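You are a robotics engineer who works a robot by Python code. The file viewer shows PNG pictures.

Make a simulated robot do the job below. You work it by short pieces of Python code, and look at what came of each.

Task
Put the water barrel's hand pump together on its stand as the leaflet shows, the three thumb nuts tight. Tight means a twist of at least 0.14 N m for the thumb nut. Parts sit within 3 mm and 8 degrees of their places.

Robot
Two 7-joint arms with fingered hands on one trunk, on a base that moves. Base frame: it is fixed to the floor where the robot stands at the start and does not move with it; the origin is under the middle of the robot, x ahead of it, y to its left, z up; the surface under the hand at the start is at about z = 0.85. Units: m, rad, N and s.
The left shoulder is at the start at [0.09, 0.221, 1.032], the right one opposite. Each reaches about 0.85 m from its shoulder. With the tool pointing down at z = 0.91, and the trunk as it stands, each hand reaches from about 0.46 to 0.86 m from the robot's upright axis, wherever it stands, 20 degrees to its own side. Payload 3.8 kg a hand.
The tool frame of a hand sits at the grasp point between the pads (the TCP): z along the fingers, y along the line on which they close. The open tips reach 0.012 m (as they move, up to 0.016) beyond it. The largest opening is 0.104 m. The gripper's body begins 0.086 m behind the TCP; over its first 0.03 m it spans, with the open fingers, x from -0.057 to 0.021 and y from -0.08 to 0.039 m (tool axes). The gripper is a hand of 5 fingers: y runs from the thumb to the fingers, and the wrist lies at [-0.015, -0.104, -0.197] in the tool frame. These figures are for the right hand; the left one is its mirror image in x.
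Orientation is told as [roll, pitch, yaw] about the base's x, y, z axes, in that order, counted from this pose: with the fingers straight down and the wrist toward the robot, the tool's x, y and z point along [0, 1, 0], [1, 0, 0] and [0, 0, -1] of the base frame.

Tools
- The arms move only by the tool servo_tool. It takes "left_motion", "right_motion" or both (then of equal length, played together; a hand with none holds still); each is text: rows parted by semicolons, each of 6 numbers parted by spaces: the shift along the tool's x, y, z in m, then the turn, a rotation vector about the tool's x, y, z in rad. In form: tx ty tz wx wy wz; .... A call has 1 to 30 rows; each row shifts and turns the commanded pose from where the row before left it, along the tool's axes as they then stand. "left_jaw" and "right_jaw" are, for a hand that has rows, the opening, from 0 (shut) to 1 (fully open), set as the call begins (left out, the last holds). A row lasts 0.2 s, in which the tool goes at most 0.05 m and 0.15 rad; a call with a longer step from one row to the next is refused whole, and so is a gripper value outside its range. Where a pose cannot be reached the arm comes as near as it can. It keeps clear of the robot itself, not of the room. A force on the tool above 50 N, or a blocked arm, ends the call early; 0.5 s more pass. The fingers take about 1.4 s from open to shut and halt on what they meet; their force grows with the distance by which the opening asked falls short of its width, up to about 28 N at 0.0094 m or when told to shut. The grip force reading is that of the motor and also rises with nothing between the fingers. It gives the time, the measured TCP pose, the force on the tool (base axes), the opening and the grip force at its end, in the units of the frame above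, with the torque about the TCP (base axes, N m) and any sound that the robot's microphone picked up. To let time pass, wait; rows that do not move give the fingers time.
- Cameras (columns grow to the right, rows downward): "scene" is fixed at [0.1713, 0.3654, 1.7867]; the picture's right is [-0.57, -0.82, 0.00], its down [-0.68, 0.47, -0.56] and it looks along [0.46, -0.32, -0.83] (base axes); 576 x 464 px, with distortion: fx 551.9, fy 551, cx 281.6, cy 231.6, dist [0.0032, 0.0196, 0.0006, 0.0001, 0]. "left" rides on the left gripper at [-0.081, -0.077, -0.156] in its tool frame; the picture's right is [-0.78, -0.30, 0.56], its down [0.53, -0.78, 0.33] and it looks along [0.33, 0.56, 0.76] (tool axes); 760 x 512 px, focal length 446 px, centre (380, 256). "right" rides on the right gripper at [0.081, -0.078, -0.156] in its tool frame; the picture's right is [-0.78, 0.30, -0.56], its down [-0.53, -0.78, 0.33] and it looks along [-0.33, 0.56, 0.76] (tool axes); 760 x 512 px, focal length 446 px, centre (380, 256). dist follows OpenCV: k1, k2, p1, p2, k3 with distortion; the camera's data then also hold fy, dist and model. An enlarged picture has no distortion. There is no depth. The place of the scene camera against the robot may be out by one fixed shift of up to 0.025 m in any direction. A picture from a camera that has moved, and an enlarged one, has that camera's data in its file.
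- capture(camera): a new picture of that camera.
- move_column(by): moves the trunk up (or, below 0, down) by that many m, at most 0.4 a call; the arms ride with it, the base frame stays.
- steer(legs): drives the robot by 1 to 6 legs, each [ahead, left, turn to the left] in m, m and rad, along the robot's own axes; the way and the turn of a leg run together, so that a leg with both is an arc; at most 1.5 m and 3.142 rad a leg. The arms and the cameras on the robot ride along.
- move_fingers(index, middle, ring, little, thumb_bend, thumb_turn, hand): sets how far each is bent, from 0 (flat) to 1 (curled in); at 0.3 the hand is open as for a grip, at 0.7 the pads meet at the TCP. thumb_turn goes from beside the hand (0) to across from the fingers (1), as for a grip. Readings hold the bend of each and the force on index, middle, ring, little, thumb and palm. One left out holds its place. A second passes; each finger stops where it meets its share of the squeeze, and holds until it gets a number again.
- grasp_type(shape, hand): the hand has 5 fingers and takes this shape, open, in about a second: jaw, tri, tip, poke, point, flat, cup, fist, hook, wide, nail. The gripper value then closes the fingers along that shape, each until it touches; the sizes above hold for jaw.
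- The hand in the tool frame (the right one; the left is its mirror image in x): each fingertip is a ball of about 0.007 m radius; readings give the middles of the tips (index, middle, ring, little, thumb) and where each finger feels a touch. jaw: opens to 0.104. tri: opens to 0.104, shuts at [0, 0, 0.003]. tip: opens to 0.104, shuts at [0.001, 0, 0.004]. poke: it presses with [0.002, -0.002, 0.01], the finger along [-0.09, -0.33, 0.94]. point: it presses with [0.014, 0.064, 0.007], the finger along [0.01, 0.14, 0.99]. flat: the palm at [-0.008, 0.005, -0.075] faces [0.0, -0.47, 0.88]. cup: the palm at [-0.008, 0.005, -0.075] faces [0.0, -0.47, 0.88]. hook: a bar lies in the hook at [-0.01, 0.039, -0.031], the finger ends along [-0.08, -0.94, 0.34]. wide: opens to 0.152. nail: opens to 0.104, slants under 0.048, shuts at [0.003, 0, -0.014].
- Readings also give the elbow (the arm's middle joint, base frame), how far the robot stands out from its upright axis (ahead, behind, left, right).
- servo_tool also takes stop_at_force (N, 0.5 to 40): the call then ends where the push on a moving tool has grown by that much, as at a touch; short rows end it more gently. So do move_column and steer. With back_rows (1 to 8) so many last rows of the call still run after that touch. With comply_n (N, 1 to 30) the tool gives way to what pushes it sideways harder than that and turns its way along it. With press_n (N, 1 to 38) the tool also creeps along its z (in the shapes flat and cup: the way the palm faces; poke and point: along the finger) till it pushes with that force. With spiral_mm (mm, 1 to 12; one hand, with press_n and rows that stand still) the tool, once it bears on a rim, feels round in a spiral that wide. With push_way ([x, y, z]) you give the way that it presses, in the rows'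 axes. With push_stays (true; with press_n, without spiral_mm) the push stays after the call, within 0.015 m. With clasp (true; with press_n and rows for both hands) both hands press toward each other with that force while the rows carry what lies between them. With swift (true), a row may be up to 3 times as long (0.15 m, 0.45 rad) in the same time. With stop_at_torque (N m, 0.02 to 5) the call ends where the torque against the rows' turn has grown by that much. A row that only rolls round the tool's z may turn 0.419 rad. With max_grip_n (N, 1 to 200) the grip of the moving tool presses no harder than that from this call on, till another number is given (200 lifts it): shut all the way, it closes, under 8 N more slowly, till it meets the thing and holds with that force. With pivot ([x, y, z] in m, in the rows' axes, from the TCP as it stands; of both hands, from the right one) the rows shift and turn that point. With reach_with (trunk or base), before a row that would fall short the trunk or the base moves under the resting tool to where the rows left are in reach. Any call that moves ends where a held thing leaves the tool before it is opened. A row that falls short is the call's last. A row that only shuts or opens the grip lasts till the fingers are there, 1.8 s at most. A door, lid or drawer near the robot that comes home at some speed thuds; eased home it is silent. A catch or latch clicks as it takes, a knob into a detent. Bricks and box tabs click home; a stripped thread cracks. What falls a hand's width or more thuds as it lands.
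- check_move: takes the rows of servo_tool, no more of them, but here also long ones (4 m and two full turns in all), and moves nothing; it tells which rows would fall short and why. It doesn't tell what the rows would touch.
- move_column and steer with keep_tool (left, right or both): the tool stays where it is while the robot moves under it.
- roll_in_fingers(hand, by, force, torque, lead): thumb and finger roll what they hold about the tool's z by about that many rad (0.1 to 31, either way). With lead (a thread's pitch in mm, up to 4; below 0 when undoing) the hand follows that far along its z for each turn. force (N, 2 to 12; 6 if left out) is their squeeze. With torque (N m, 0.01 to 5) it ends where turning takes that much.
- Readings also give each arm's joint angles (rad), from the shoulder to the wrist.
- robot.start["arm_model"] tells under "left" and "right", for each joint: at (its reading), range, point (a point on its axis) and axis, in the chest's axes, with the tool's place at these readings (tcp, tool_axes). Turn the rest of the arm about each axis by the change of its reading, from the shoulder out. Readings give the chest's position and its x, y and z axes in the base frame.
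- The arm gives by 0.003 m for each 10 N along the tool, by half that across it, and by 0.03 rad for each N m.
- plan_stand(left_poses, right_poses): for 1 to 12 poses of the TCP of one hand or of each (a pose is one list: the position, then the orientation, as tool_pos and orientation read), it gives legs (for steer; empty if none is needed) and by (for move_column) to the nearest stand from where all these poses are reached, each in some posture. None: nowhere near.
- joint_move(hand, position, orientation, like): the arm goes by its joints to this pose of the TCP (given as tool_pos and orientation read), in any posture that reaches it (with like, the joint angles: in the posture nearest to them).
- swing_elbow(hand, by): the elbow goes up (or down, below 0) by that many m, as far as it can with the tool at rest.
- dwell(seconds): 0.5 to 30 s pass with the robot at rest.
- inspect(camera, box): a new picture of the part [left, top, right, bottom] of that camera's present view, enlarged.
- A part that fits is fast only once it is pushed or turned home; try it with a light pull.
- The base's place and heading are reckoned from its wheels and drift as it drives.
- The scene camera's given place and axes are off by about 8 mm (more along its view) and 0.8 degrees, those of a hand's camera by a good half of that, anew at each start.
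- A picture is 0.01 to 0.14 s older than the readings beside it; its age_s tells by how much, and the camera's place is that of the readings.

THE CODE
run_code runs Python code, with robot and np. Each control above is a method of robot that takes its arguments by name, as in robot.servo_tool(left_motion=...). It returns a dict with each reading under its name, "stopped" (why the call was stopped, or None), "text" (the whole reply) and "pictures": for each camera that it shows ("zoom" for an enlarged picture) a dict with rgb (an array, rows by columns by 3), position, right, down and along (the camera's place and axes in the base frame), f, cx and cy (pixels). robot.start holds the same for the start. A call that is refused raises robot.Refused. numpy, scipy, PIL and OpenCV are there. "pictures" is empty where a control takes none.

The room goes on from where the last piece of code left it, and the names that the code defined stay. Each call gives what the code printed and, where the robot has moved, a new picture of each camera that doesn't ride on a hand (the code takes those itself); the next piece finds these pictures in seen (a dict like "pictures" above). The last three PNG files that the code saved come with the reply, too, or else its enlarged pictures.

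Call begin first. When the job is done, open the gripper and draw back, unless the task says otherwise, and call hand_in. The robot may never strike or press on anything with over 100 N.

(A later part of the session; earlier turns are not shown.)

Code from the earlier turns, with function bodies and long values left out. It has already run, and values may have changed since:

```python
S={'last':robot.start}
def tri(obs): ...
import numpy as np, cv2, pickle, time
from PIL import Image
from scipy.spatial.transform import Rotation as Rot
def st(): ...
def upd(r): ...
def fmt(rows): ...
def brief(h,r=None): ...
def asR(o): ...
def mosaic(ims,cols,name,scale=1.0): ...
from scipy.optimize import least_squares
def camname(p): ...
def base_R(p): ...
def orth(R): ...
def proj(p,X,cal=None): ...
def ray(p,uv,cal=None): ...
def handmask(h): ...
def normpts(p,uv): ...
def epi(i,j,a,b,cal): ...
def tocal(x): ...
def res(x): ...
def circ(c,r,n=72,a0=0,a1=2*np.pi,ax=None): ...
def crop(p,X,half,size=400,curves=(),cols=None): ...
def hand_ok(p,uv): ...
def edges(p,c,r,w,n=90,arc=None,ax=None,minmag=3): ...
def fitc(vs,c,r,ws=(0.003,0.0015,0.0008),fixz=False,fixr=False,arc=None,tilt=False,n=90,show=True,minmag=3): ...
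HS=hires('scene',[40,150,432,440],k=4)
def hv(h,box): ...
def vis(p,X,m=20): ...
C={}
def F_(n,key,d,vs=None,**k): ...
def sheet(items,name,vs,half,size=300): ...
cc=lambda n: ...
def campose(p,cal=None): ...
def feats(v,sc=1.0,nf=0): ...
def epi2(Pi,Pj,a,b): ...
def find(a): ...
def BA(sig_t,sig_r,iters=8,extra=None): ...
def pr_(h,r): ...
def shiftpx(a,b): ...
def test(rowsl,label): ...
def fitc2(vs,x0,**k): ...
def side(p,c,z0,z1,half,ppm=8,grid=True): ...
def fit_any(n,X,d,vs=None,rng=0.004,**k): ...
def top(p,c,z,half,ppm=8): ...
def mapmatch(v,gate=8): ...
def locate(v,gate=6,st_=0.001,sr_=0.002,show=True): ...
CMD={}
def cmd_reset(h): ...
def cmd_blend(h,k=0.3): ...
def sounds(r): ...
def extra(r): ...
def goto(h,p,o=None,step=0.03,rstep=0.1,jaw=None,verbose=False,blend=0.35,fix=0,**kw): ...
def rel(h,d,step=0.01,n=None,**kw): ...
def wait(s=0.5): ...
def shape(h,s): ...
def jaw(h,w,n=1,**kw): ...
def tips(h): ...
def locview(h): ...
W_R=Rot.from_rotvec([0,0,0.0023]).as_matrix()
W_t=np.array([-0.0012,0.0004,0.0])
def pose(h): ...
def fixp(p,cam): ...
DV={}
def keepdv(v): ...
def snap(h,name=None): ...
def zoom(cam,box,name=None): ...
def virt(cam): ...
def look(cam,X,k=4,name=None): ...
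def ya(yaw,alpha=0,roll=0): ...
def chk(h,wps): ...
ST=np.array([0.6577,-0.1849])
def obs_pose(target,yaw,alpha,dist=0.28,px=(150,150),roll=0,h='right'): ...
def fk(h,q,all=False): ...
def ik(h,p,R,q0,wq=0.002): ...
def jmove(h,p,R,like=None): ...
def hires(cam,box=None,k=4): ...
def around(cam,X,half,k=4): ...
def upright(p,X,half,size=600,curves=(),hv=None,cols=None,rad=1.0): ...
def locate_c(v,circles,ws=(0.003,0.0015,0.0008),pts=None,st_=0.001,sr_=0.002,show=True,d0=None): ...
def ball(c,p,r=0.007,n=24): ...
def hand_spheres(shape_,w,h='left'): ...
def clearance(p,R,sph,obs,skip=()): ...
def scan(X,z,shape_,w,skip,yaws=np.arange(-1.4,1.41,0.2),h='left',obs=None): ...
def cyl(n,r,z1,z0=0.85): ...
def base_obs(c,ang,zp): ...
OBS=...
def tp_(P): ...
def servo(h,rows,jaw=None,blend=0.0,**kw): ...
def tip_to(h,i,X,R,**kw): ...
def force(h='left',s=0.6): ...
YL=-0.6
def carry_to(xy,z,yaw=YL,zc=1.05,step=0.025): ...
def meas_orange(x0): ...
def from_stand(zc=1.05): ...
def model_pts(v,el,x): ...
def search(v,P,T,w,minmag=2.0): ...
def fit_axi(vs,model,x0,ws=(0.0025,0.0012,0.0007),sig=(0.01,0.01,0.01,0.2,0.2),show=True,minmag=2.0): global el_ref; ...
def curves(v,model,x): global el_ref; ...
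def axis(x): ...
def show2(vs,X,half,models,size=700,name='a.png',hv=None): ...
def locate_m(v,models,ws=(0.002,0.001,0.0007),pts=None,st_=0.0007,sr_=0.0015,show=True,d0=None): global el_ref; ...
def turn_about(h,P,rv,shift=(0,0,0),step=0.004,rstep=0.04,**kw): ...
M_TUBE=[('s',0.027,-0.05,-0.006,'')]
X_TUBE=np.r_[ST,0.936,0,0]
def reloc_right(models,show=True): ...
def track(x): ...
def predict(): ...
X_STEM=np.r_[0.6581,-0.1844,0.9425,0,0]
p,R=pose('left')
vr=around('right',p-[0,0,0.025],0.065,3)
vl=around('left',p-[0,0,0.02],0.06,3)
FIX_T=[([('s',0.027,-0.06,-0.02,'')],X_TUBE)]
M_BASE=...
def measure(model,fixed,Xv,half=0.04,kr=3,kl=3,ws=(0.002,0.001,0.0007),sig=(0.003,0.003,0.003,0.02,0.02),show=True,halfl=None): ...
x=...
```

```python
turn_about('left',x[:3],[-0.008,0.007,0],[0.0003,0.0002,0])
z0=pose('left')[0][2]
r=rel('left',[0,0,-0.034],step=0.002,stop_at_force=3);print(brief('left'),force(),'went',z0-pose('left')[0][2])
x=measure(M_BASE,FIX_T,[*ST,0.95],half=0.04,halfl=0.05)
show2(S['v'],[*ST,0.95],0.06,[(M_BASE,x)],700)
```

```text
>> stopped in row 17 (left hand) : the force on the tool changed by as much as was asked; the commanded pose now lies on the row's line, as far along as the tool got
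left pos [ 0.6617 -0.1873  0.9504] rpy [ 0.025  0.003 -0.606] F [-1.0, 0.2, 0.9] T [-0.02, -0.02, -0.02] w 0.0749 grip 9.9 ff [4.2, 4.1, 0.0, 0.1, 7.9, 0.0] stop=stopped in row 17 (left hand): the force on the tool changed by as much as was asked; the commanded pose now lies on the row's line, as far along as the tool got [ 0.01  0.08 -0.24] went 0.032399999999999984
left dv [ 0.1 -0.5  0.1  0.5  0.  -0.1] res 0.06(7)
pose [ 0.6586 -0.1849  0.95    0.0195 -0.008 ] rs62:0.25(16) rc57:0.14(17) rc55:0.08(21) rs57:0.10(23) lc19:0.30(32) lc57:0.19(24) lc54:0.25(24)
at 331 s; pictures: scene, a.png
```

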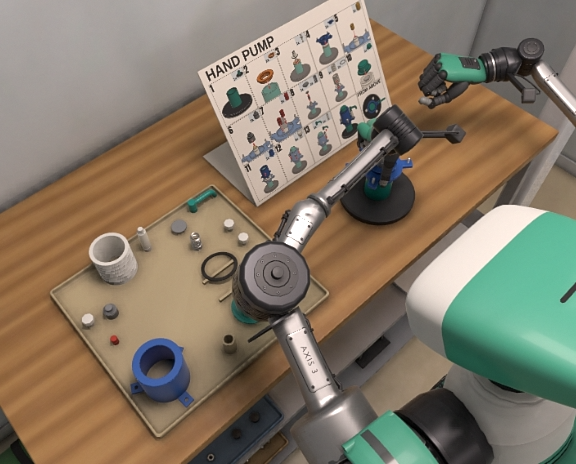

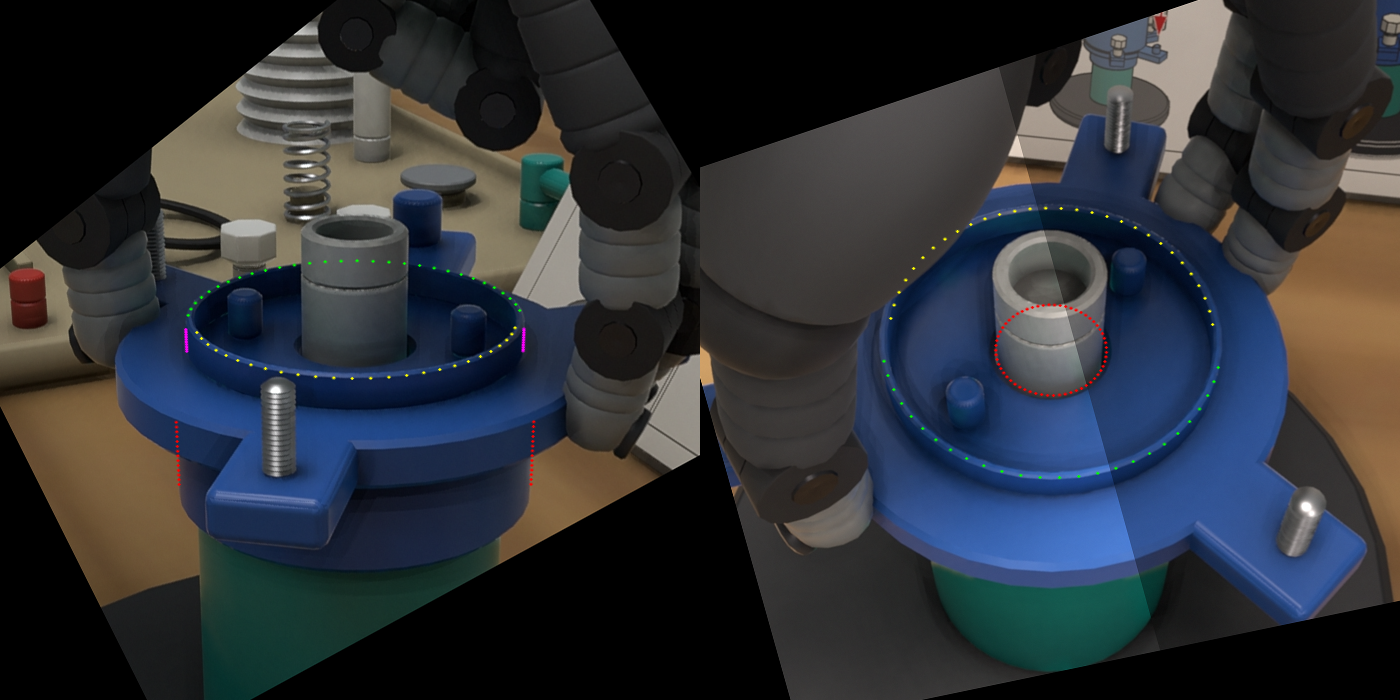

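```python
P=x[:3].copy()
p,R=CMD['left'];Q=Rot.from_rotvec([0,0,1.24]).as_matrix()
print(chk('left',[(P+Q@(p-P),Q@R)]))
turn_about('left',P,[-0.016,0.007,0],[-0.0005,0.0003,0.0003]);print(force())
for k in range(2):
    r=turn_about('left',P,[0,0,0.12],rstep=0.04,stop_at_force=4,stop_at_torque=0.15);print(brief('left'),force())
    if r['stopped']: break
vr=around('right',[*ST,0.93],0.06,2)
Image.fromarray(upright(vr,[*ST,0.93],0.08,700,curves(vr,M_TUBE,X_TUBE)+[cc('stand_base')])).save('a.png')
```

```text
left hand would fall short: row 1 (row 1: joint 2 at its end (1 is at the shoulder); short by 0.0 m and 0.087 rad; no clear posture reaches the last pose from here; it does with the base 0.1 m ahead and 0.0 to the left; it does with the tool turned by [-0.035, -0.262, 0.0] rad about the base axes; with reach_with the robot looks for a place from which the rows are in reach)
[ 0.38  0.31 -1.02]
left pos [ 0.6604 -0.1843  0.9513] rpy [ 0.004 -0.004 -0.482] F [-0.8, -2.7, 1.5] T [-0.04, 0.03, -0.02] w 0.0753 grip 10.1 ff [4.3, 3.3, 0.0, 0.1, 7.4, 0.0] stop=None [-0.22 -2.16  1.34]
left pos [ 0.6603 -0.1844  0.9512] rpy [ 0.002 -0.004 -0.364] F [-1.0, -2.0, -0.3] T [-0.03, 0.03, 0.0] w 0.0756 grip 9.7 ff [4.2, 3.3, 0.0, 0.0, 7.7, 0.0] stop=None [-0.62 -1.21 -0.26]
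at 335 s; pictures: scene, a.png
```

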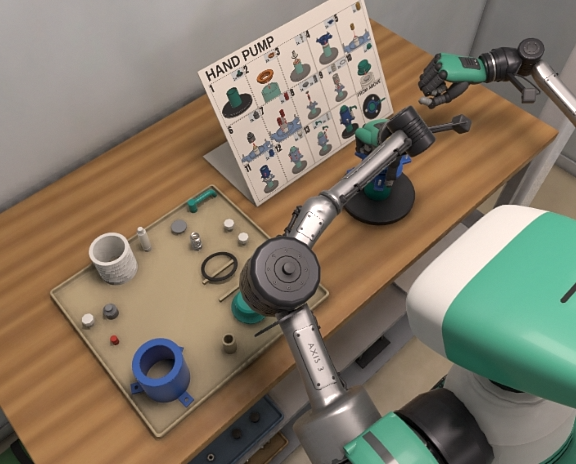

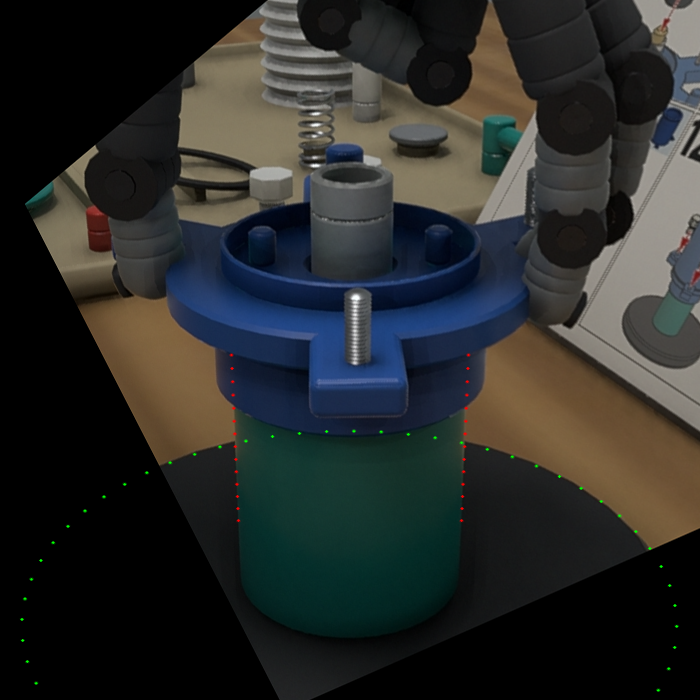

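```python
def spin(h,P,ang,stepa=0.16,fz0=-0.3):
    n=int(np.ceil(abs(ang)/stepa));P=np.array(P,float)
    for k in range(n):
        F=force(h,0.5);sh=np.clip((F-[0,0,fz0])*0.0003,-0.0012,0.0012)
        r=turn_about(h,P,[0,0,ang/n],sh,rstep=0.055,stop_at_force=5,stop_at_torque=0.2)
        print(np.round(F,1),end=' ')
        if r['stopped']: return r
    print(brief(h));return r
p,R=CMD['left'];Q=Rot.from_rotvec([0,0,0.86]).as_matrix()
print(chk('left',[(P+Q@(p-P),Q@R),(P+Q@(p-P)+[0,0,0.06],Q@R)]))
spin('left',[*ST,0.95],0.80);print(force(),st()['left_joint angles'])
jaw('left',0.094);wait();print(brief('left'))
rel('left',[0,0,0.06],step=0.01,stop_at_force=3);wait()
goto('left',[*ST,1.03],[0,0,YL],verbose=True);wait()
vr=around('right',[*ST,0.95],0.065,3);vl=around('left',[*ST,0.95],0.075,3)
FIX_S=[([('s',0.027,-0.06,-0.035,'')],X_TUBE),([('c',0.0795,0,('far',0.0),'l')],np.r_[C['stand_base'][:3],0,0])]
locate_m(vl,FIX_S)
x=fit_axi([vr,vl],M_BASE,np.r_[ST,0.9495,0,0],ws=(0.0012,0.0007));X_BASE=x
show2([vr,vl],[*ST,0.95],0.075,[(M_BASE,x)]+FIX_S,800)
```

```text
every row is in reach
[-0.7 -0.7  0.1] [-0.1  0.3  0.6]   >> stopped in row 3 (left hand) : the force on the tool changed by as much as was asked; the commanded pose now lies on the row's line, as far along as the tool got
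STOP stopped in row 3 (left hand): the force on the tool changed by as much as was asked; the commanded pose now lies on the row's line, as far along as the tool got
left pos [ 0.6616 -0.1848  0.9494] rpy [-0.001  0.002 -0.001] F [-0.1, -0.3, -0.3] T [-0.02, -0.04, 0.02] w 0.0734 grip 9.6 ff [4.7, 4.2, 0.0, 0.1, 8.3, 0.0] stop=stopped in row 3 (left hand): the force on the tool changed by as much as was asked; the commanded pose now lies on the row's line, as far along as the tool got
[-0.1  0.2 -0.7] [-0.11 -0.39  0.56] [2.288, -0.152, -1.641, 1.239, 1.363, -1.466, 1.41]
left pos [ 0.6617 -0.1847  0.9489] rpy [-0.001  0.002  0.001] F [-0.4, 0.0, -0.2] T [0.02, -0.02, -0.03] w 0.0920 grip 0.1 ff [0.0, 0.1, 0.1, 0.0, 0.0, 0.1] stop=None
left pos [ 0.6579 -0.1871  1.027 ] rpy [ 0.002 -0.001 -0.606] F [0.4, 0.5, 0.1] T [-0.01, -0.03, 0.01] w 0.0920 grip 0.1 ff [0.1, 0.0, 0.0, 0.1, 0.0, 0.1] stop=None
left dv [-0.1 -0.3  0.   0.5 -0.1 -0.1] res 0.12(11)
pose [ 0.6585 -0.1835  0.9492  0.0606  0.0251] rs62:0.15(13) rc57:0.23(11) rc55:0.16(23) rs57:0.34(5) lc19:0.34(42) lc57:0.15(25) lc54:0.22(23)
at 348 s; pictures: scene, a.png
```

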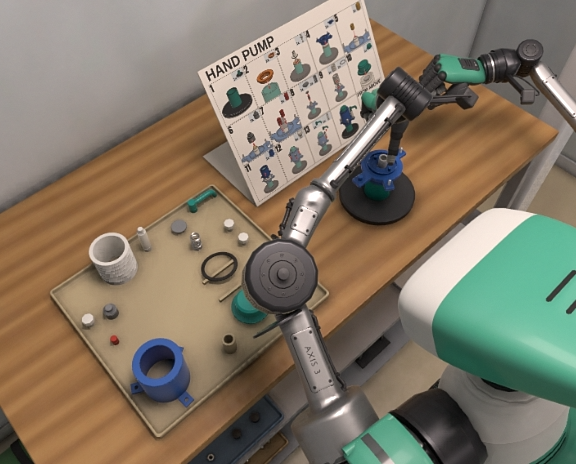

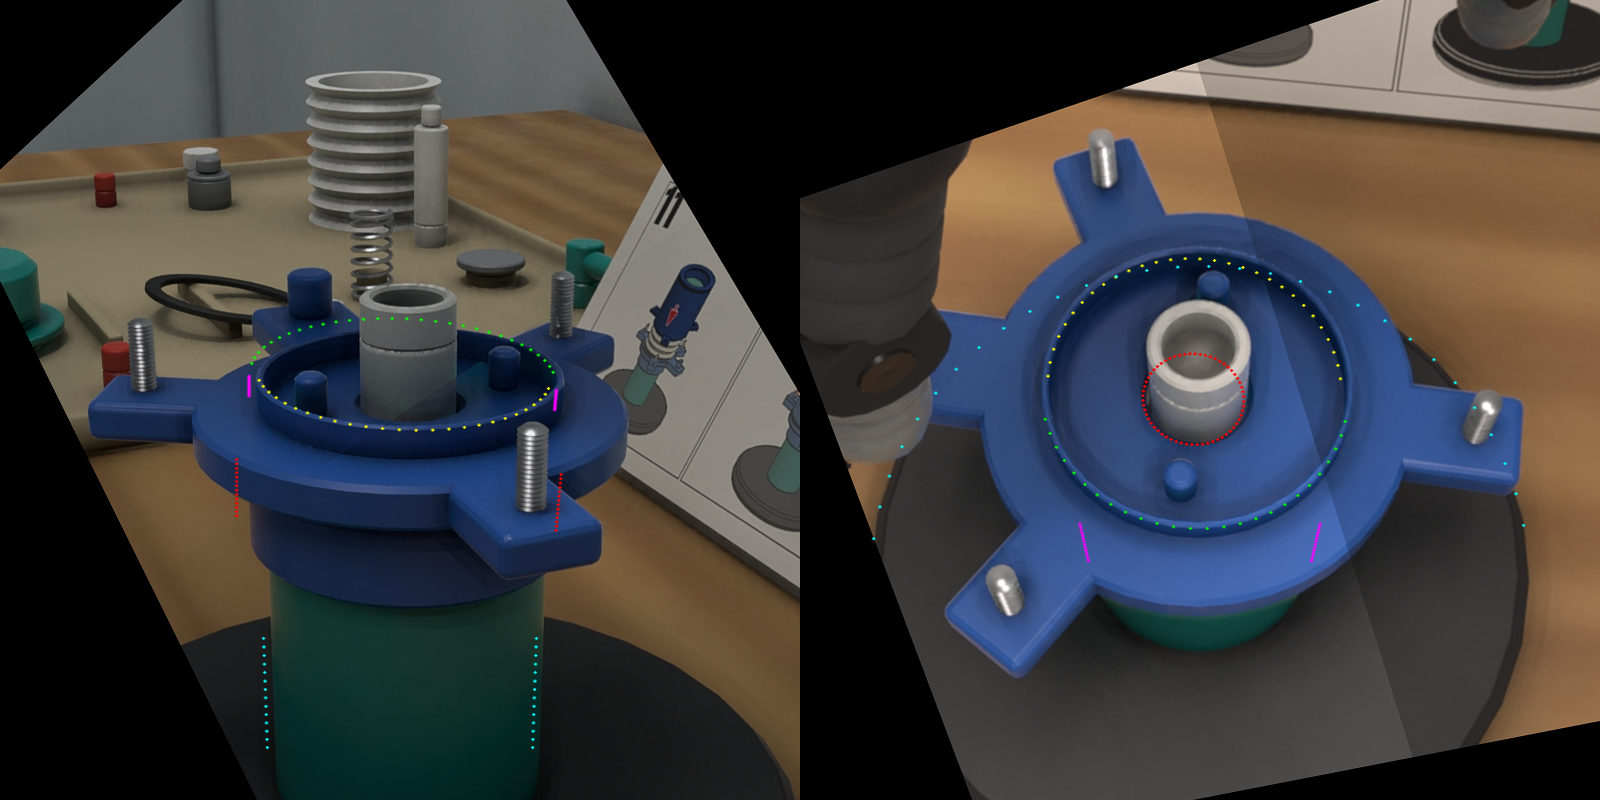

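```python
r=st();print(r['chest position'],r['chest axes'],r['robot x, y, heading'],brief('right'),DV['right'],vr['position'],vr.get('dv'))
vs=around('scene',[*ST,0.88],0.09,4)
print('stand by scene:');xs=fitc([vs],C['stand_base'][:3],C['stand_base'][3],fixz=True,fixr=True,ws=(0.003,0.0015))
print('at start:');xs0=fitc([HS],C['stand_base'][:3],C['stand_base'][3],fixz=True,fixr=True,ws=(0.003,0.0015))
mosaic([upright(vs,[*ST,0.89],0.1,700,[cc('stand_base')]),upright(HS,[*ST,0.89],0.1,700,[cc('stand_base')])],2,'a.png')
```

```text
[0.1707, -0.0009, 1.0278] [[0.9524, 0.0007, -0.3047], [-0.0007, 1.0, 0.0002], [0.3047, 0.0, 0.9524]] [0.1103, 0.0019, 0.001] right pos [ 0.7293 -0.3381  0.9775] rpy [ 0.004 -0.72   1.091] F [-0.6, 0.1, -0.1] T [-0.01, -0.03, -0.03] w 0.0000 grip 0.0 ff [0.0, 0.0, 0.1, 0.1, 0.0, 0.0] stop=None (array([ 0.5824, -0.44  ,  1.0475]), array([ 0.0001, -0.0006, -0.0006,  0.0006, -0.0004,  0.0007])) [ 0.5841 -0.4399  1.043 ] None
stand by scene:
c [ 0.6578 -0.1849  0.8663] d 0.1590  res 0.15(69)
at start:
c [ 0.6577 -0.1849  0.8663] d 0.1590  res 0.13(79)
at 348 s; pictures: a.png
```

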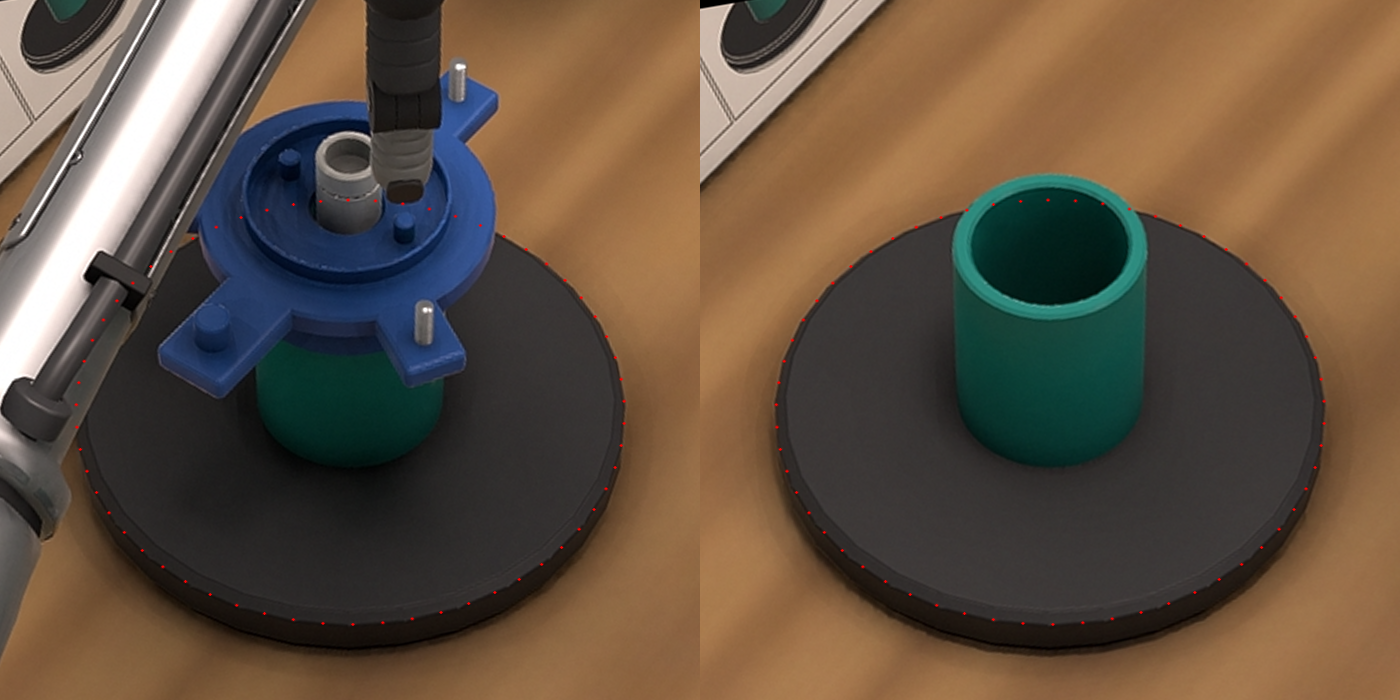

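```python
lib=r'''
M_TUBE=[('s',0.027,-0.062,-0.03,'')]
M_FOOT=[('c',0.027,-0.069,('near',0.2),'')]
def reloc_right(models=None,show=True,force_=False):
    v=virt('right')
    if not force_ and 'right' in DV and np.linalg.norm(DV['right'][0]-v['position'])<0.0006: return
    vf=snap('right');vf['dv']=np.zeros(6);X,uv=mapmatch(vf,4);v=around('right',[*ST,0.895],0.035,3)
    locate_m(v,models or [(M_TUBE,X_TUBE)],pts=(vf,X,uv),show=show,ws=(0.003,0.0015,0.0007));keepdv(v);DV['right']=(virt('right')['position'].copy(),v['dv'].copy());return v
def fixp(p,cam):
    p=dict(p);p['cam']=cam
    if cam!='scene':
        p['position']=W_R@np.array(p['position'])+W_t
        for k in ('right','down','along'): p[k]=W_R@np.array(p[k])
        p['tp'],p['tR']=pose(cam)
        if cam in DV and np.linalg.norm(DV[cam][0]-virt(cam)['position'])<0.0006: p['dv']=DV[cam][1].copy()
    return p
def fit_ball(vs,c,r,dirs,ws=(0.002,0.001)):
    """fit a fingertip ball; dirs = world direction in which the ball is free"""
    c=np.array(c,float);c0=c.copy()
    def pts(v,c,sel=None):
        o,_=campose(v);a=c0-o;a/=np.linalg.norm(a);u=np.cross(a,[0.1,0.2,1]);u/=np.linalg.norm(u);w=np.cross(a,u);t=np.arange(48)*2*np.pi/48
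        N=np.outer(np.cos(t),u)+np.outer(np.sin(t),w);T=np.outer(-np.sin(t),u)+np.outer(np.cos(t),w);k=N@dirs>0.1
        return c+r*N[k],T[k]
    for w in ws:
        for it in range(2):
            E=[(v,search(v,*pts(v,c),w)) for v in vs]
            rs=lambda y: np.r_[np.concatenate([((proj(v,pts(v,y)[0][e[0]])-e[1])*e[2]).sum(1)*e[3]*1000/0.2 for v,e in E]),(y-c0)/0.002]
            c=least_squares(rs,c,loss='cauchy',x_scale=0.001).x
    return c
'''
open('lib12.py','w').write(lib);exec(lib)
reloc_right(force_=True)
shape('left','tip');jaw('left',0.012);goto('left',[*ST,0.995],step=0.01);wait();wait()
p,R=pose('left');T=tips('left');print(st()['left_fingertips'],st()['left_width'])
vr=around('right',[*ST,0.975],0.035,4);vl=around('left',[*ST,0.97],0.04,4)
M_STEMTOP=[('s',0.009,0.012,0.027,'r'),('c',0.0066,0.0298,None,'l'),('c',0.0089,0.0292,('far',0.0),'l'),('c',0.0066,0.0298,None,'r')]
xs=fit_axi([vr],M_STEMTOP,X_STEM,sig=(0.0005,0.0005,0.002,0.002,0.002),ws=(0.0012,0.0007))
xb=fit_axi([vr],M_BASE,np.r_[ST,0.9495,0,0],ws=(0.0012,0.0007),sig=(0.0005,0.0005,0.002,0.02,0.02))
locate_m(vl,[(M_STEMTOP,xs)])
bi=fit_ball([vr,vl],T[0],0.0065,R@np.array([0,-0.9,0.4]));bt=fit_ball([vr,vl],T[4],0.0073,R@np.array([0,0.9,0.4]))
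print('index',R.T@(bi-p),'thumb',R.T@(bt-p))
vl0=dict(vl);vl0['dv']=np.zeros(6)
for b in (bi,bt):
    o,d=ray(vl0,proj(vl,b)[0]);zt=(R.T@(b-p))[2];t=(zt-(R.T@(o-p))[2])/(R.T@d)[2];print('as the left camera sees it',R.T@(o+t*d-p))
mosaic([upright(v,[*ST,0.98],0.035,800,[ball(bi,v,0.0065),ball(bt,v,0.0073)]+curves(v,M_STEMTOP,xs)+curves(v,M_BASE,xb)) for v in (vr,vl)],2,'a.png')
```

```text
right dv [-0.1 -1.1 -1.4 -0.3  0.1  2.8] res 0.07(28)
[[-0.0012, 0.0131, 0.004], [0.0096, -0.0027, -0.0476], [0.0256, -0.0065, -0.0548], [0.0354, -0.0081, -0.0617], [0.0005, -0.0139, 0.0034]] 0.0108
pose [ 0.658  -0.1848  0.941  -0.0379  0.0096] rs18:0.05(28) rc13:0.05(60)
pose [ 0.6584 -0.1852  0.9498  0.0068 -0.0213] rs62:0.43(2) rc57:0.07(22) rc55:0.12(22) rs57:0.06(14)
left dv [-0.6  1.3 -0.1 -1.2 -0.5  0.2] res 0.09(50) 0.43(25)
index [0.0008 0.0109 0.004 ] thumb [ 0.0015 -0.0144  0.0033]
as the left camera sees it [-0.0005  0.012   0.004 ]
as the left camera sees it [ 0.0001 -0.0134  0.0033]
at 354 s; pictures: scene, a.png
```

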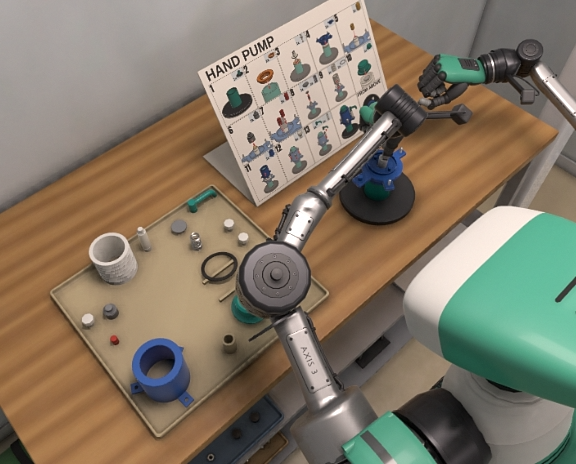

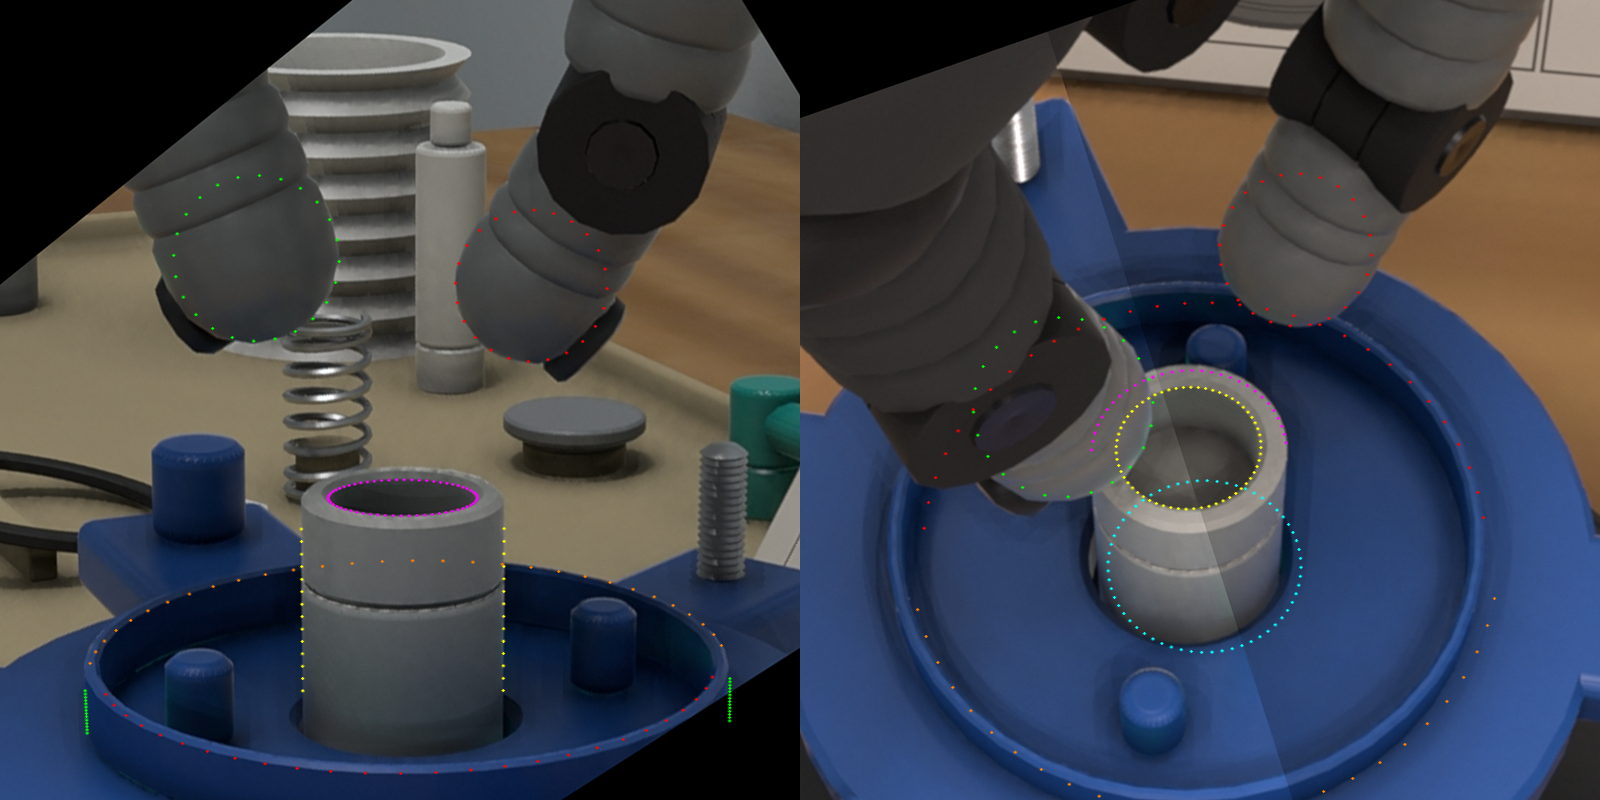

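```python
src=open('lib11.py').read();s=src[src.index('def fit_axi'):src.index('def curves')]
s=s.replace("return L if split else np.r_[np.concatenate(L)/sc,(y-x0)/sig]","q=np.concatenate(L)/sc\n                return L if split else np.r_[np.sign(q)*np.sqrt(np.log1p(q*q))*0.5,(y-x0)/sig]").replace("loss='cauchy',f_scale=1.0,","")
exec(s);open('lib12.py','a').write(s)
lib=r'''
def centre_on(model,x0,zt,R=None,tol=0.0005,n=5,off=(0,0,0),k=4,ws=(0.002,0.001,0.0006),h='left'):
    """part stands at x0 (map); bring the tool point off (tool axes) over its axis, as the hand camera sees it"""
    for it in range(n):
        wait();p,Rt=pose(h);v=look(h,x0[:3]-[0,0,0.004],k);v['dv']=np.zeros(6)
        x=fit_axi([v],model,x0,ws=ws,sig=(0.004,0.004,0.0003,0.001,0.001),show=(it==0))
        q=p+Rt@np.array(off);e=np.r_[x[:2]-q[:2],zt-q[2]];print('  err mm',np.round(e*1000,1))
        if (np.linalg.norm(e[:2])<tol and abs(e[2])<0.001) or it==n-1: break
        e[2]*=0.6 if abs(e[2])>0.001 else 0
        m=np.linalg.norm(e)
        r=rel(h,e*(0.9 if m>0.0008 else 0.0008/m),stop_at_force=2.5)
    T=tips(h);Image.fromarray(upright(v,x[:3]-[0,0,0.005],0.028,600,curves(v,model,x)+[ball(T[i],v) for i in (0,4)])).save('a.png')
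    return x
def approach(X,z,R,shape_,w,zc=1.02,zh=None,h='left'):
    goto(h,[X[0],X[1],zc],R)
    if st()[h+'_shape']!=shape_: shape(h,shape_)
    jaw(h,w);wait();cmd_blend(h,0.4)
    goto(h,[X[0],X[1],zh or z+0.03],step=0.018);wait();cmd_blend(h,0.4)
    r=goto(h,[X[0],X[1],z],step=0.004,stop_at_force=2,verbose=True)
    return r
def grip(n,h='left'):
    r=jaw(h,0.0,max_grip_n=n);wait(1.0);r=wait();print(brief(h),'tips',np.round(np.array(r[h+'_fingertips'])[[0,1,4]]*1000,1).tolist(),'F',r[h+'_mean force'])
'''
open('lib12.py','a').write(lib);exec(lib)
X=C['brass_top'][:2]
scan(X,0.870,'tip',0.022,['brass'],np.arange(-0.9,0.7,0.3))
print(chk('left',[([*ST,1.05],[0,0,YL]),([0.66,0.1,1.05],[0,0,-0.2]),([*X,1.02],[0,0,-0.3]),([*X,0.868],[0,0,-0.3])]))
from_stand();approach(X,0.8715,ya(-0.3),'tip',0.022)
M_BRASS=[('c',0.0042,0,('far',-0.3),''),('s',0.006,-0.011,-0.003,'')]
wait();v=look('left',[*X,0.866],5);T=tips('left');print(T[[0,4]])
x0=np.r_[X,0.8703,0,0]
Image.fromarray(upright(v,[*X,0.866],0.022,700,curves(v,M_BRASS,x0)+[ball(T[i],v) for i in (0,4)])).save('a.png')
```

```text
yaw -0.9 rim 9 push 35 redA 40 | yaw -0.6 rim 12 push 28 redA 41 | yaw -0.3 rim 9 push 25 redA 43 | yaw -0.0 rim 7 push 21 redA 41 | yaw 0.3 rim 7 push 18 redA 40 | yaw 0.6 rim 9 push 21 redA 42 | 
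every row is in reach
left pos [0.5553 0.0869 0.8714] rpy [ 0.     0.    -0.301] F [-0.1, 0.2, -0.2] T [0.0, 0.02, -0.02] w 0.0204 grip 0.0 ff [0.0, 0.1, 0.0, 0.0, 0.0, 0.1] stop=None
[[0.5701 0.0823 0.8674]
 [0.5353 0.0934 0.8689]]
at 367 s; pictures: scene, a.png
```

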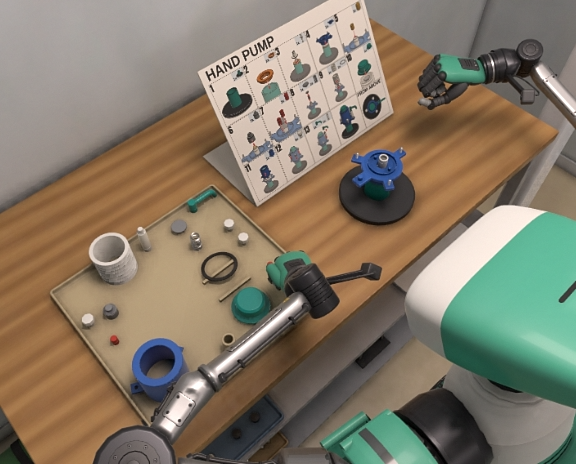

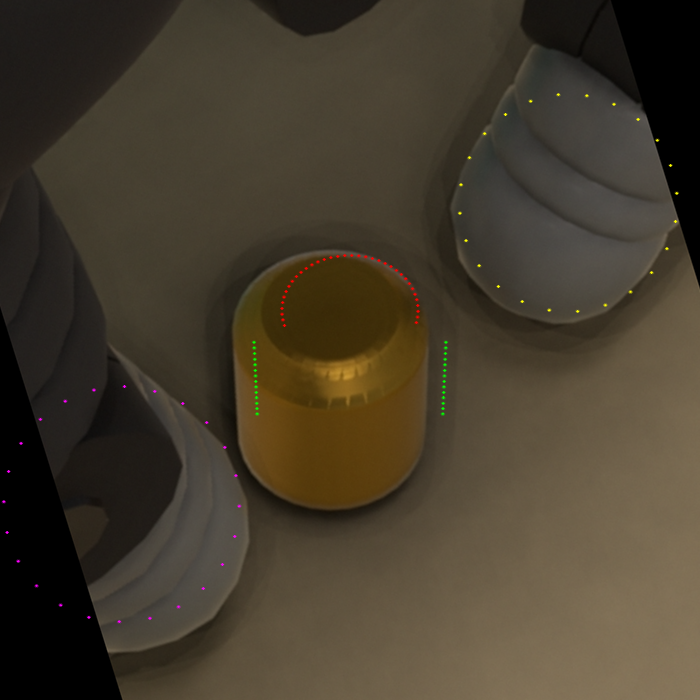

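```python
M_BRASS=[('c',0.006,-0.0021,('far',0.0),''),('s',0.006,-0.011,-0.003,''),('c',0.006,-0.0118,('near',0.3),'')]
x=centre_on(M_BRASS,x0,0.8698,k=5)
grip(4);v1=look('left',x[:3],5)
rel('left',[0,0,0.012],step=0.004);rel('left',[0,0,0.04],step=0.012);wait();print(brief('left'))
p=pose('left')[0];v2=look('left',p,5)
mosaic([np.array(Image.open('a.png')),upright(v1,x[:3]-[0,0,0.005],0.028,600),upright(v2,p-[0,0,0.005],0.028,600)],3,'a.png')
```

```text
pose [ 0.5521  0.0891  0.8704 -0.      0.    ] lc12:0.41(17) ls12:0.06(28) lc12:0.02(24)
  err mm [-1.8  0.5 -1.7]
  err mm [-1.  -0.2 -1.2]
  err mm [ 2.4  0.9 -0.6]
  err mm [0.5 2.6 0.2]
  err mm [-0.4 -1.1 -1. ]
left pos [0.5539 0.0886 0.8709] rpy [ 0.    -0.002 -0.301] F [0.1, -0.1, 0.4] T [0.02, -0.01, 0.02] w 0.0048 grip 4.2 ff [4.9, 0.0, 0.0, 0.1, 4.8, 0.1] stop=None tips [[-1.7, 10.9, 4.9], [8.8, -3.2, -55.2], [0.5, -10.7, 3.2]] F [0.07, 0.06, 0.63]
left pos [0.554  0.0888 0.9219] rpy [ 0.    -0.002 -0.301] F [-0.2, 0.4, -0.4] T [0.02, -0.01, -0.05] w 0.0045 grip 4.0 ff [4.3, 0.1, 0.0, 0.1, 4.6, 0.0] stop=None
at 377 s; pictures: scene, a.png
```

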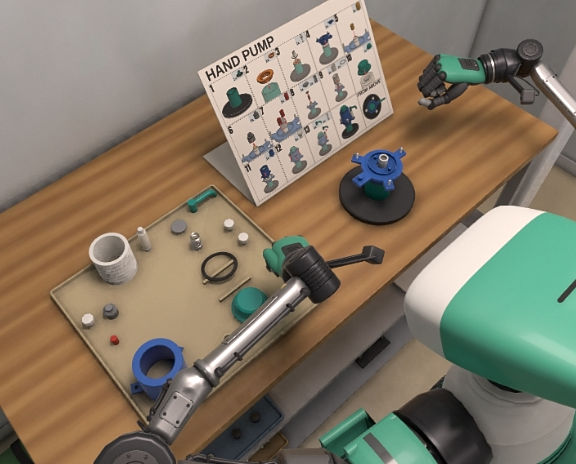

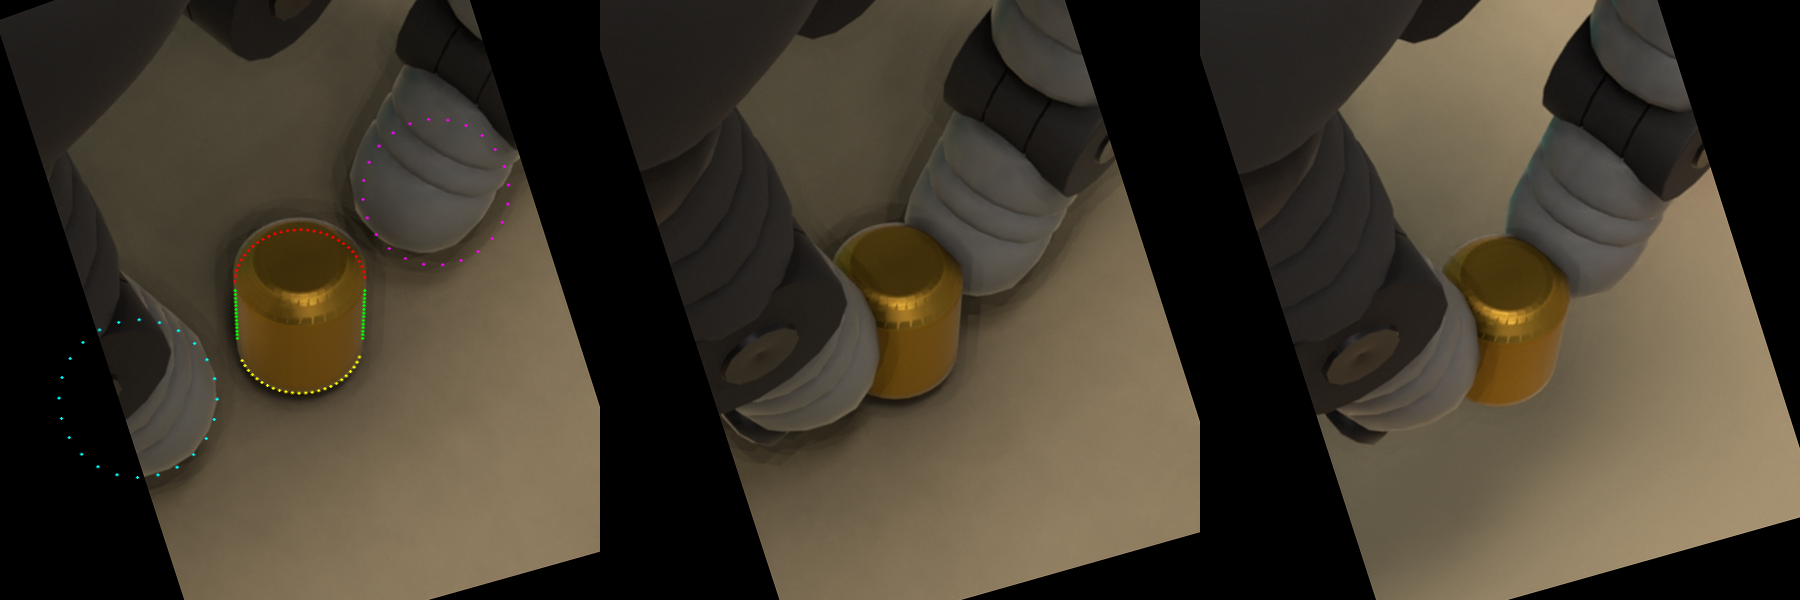

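```python
del OBS['brass']
carry_to(ST,0.994,zc=1.04);reloc_right()
p,R=pose('left')
vr=look('right',[*ST,0.978],6);vl=look('left',[*ST,0.978],4)
M_STEMTOP=[('s',0.009,0.012,0.027,'r'),('c',0.0066,0.0292,('far',0.0),'l'),('c',0.009,0.0288,('near',0.0),'l'),('s',0.009,0.012,0.027,'l'),('c',0.0066,0.0295,None,'r')]
xs=fit_axi([vr],M_STEMTOP,X_STEM,sig=(0.0005,0.0005,0.002,0.002,0.002),ws=(0.0012,0.0007))
x=np.r_[p[:2],p[2]-0.001,0,0]
show2([vr,vl],[*ST,0.98],0.022,[(M_BRASS,x),(M_STEMTOP,xs)],900)
```

```text
left pos [ 0.6585 -0.1875  0.9935] rpy [ 0.002 -0.001 -0.602] F [-0.6, 0.1, 0.0] T [0.02, -0.02, -0.03] w 0.0060 grip 3.1 ff [3.6, 0.0, 0.0, 0.0, 3.8, 0.0] stop=None
right dv [ 0.1 -1.  -1.5 -0.1 -0.2  2.5] res 0.06(28)
pose [ 0.6581 -0.1845  0.9417  0.0002 -0.0002] rs18:0.03(24) rc13:0.31(60)
at 386 s; pictures: scene, a.png
```

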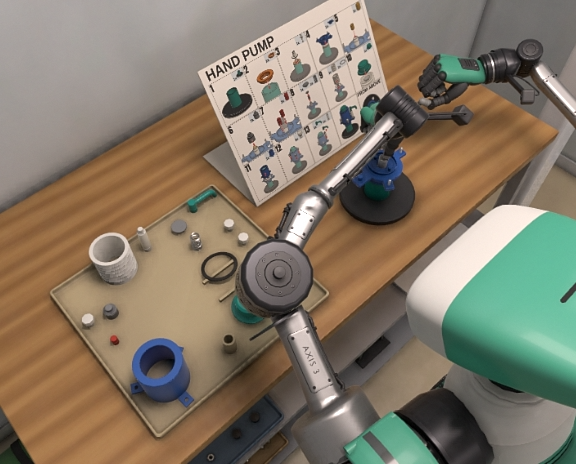

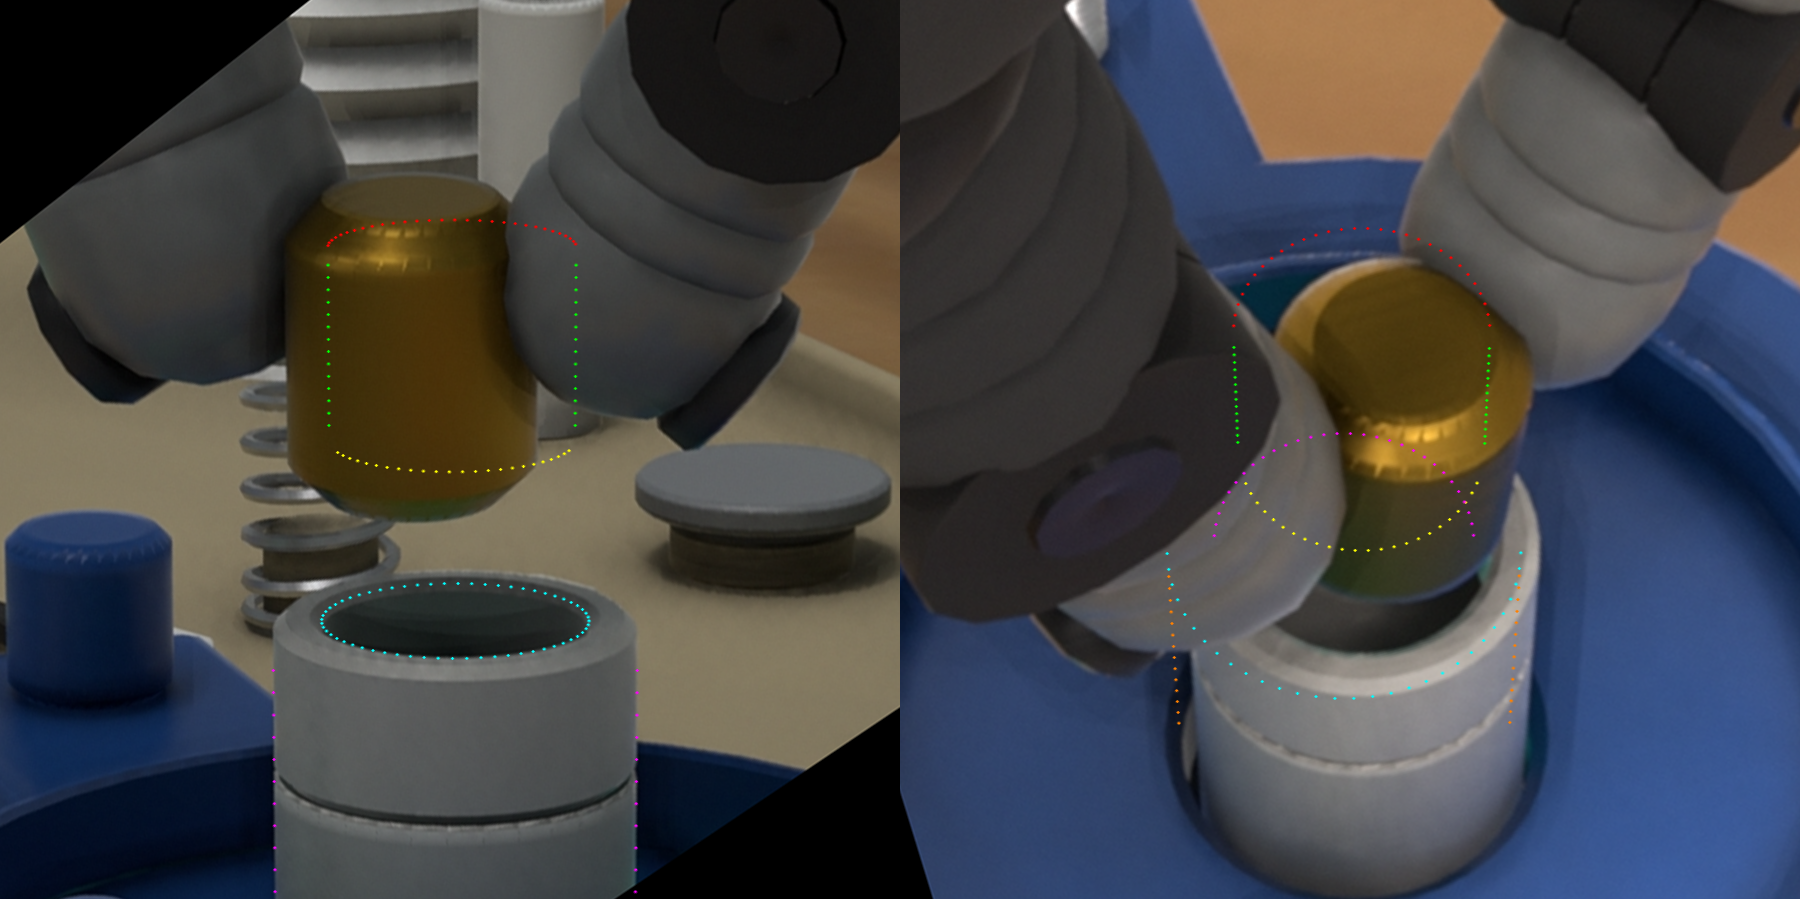

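```python
M_BRASS=[('c',0.0044,0,('far',0.0),'r'),('c',0.0044,0,None,'l'),('s',0.006,-0.013,-0.008,'r'),('c',0.006,-0.0134,('near',0.3),'l'),('s',0.006,-0.013,-0.004,'l',(1,)),('c',0.0042,-0.0155,('near',0.3),'r')]
X_STEM=np.r_[0.6581,-0.1845,0.9421,0,0]
M_STEMTOP=[('s',0.009,0.012,0.027,'r'),('c',0.0067,0.0298,('near',0.4),'l'),('s',0.009,0.010,0.022,'l'),('c',0.009,0.0222,('near',0.2),'lr'),('c',0.0066,0.0293,('far',0),'r')]
locate_m(vl,[(M_STEMTOP,X_STEM)],ws=(0.0015,0.001,0.0006),st_=0.001,sr_=0.003)
x=fit_axi([vr,vl],M_BRASS,np.r_[p[0]-0.0015,p[1]-0.0002,0.9925,0.08,-0.02],ws=(0.0015,0.001,0.0006));track(x)
show2([vr,vl],[*ST,0.98],0.022,[(M_BRASS,x),(M_STEMTOP,X_STEM)],900)
```

```text
left dv [-0.5  0.5 -0.  -0.9 -0.9  0.3] res 0.03(19) 0.02(24) 0.25(24)
pose [ 0.6554 -0.1874  0.9938  0.0805  0.0063] rc9:0.23(22) rs12:0.09(28) rc8:0.05(24) lc9:0.10(54) lc12:0.34(15) ls12:0.06(12)
at 386 s; pictures: a.png
```

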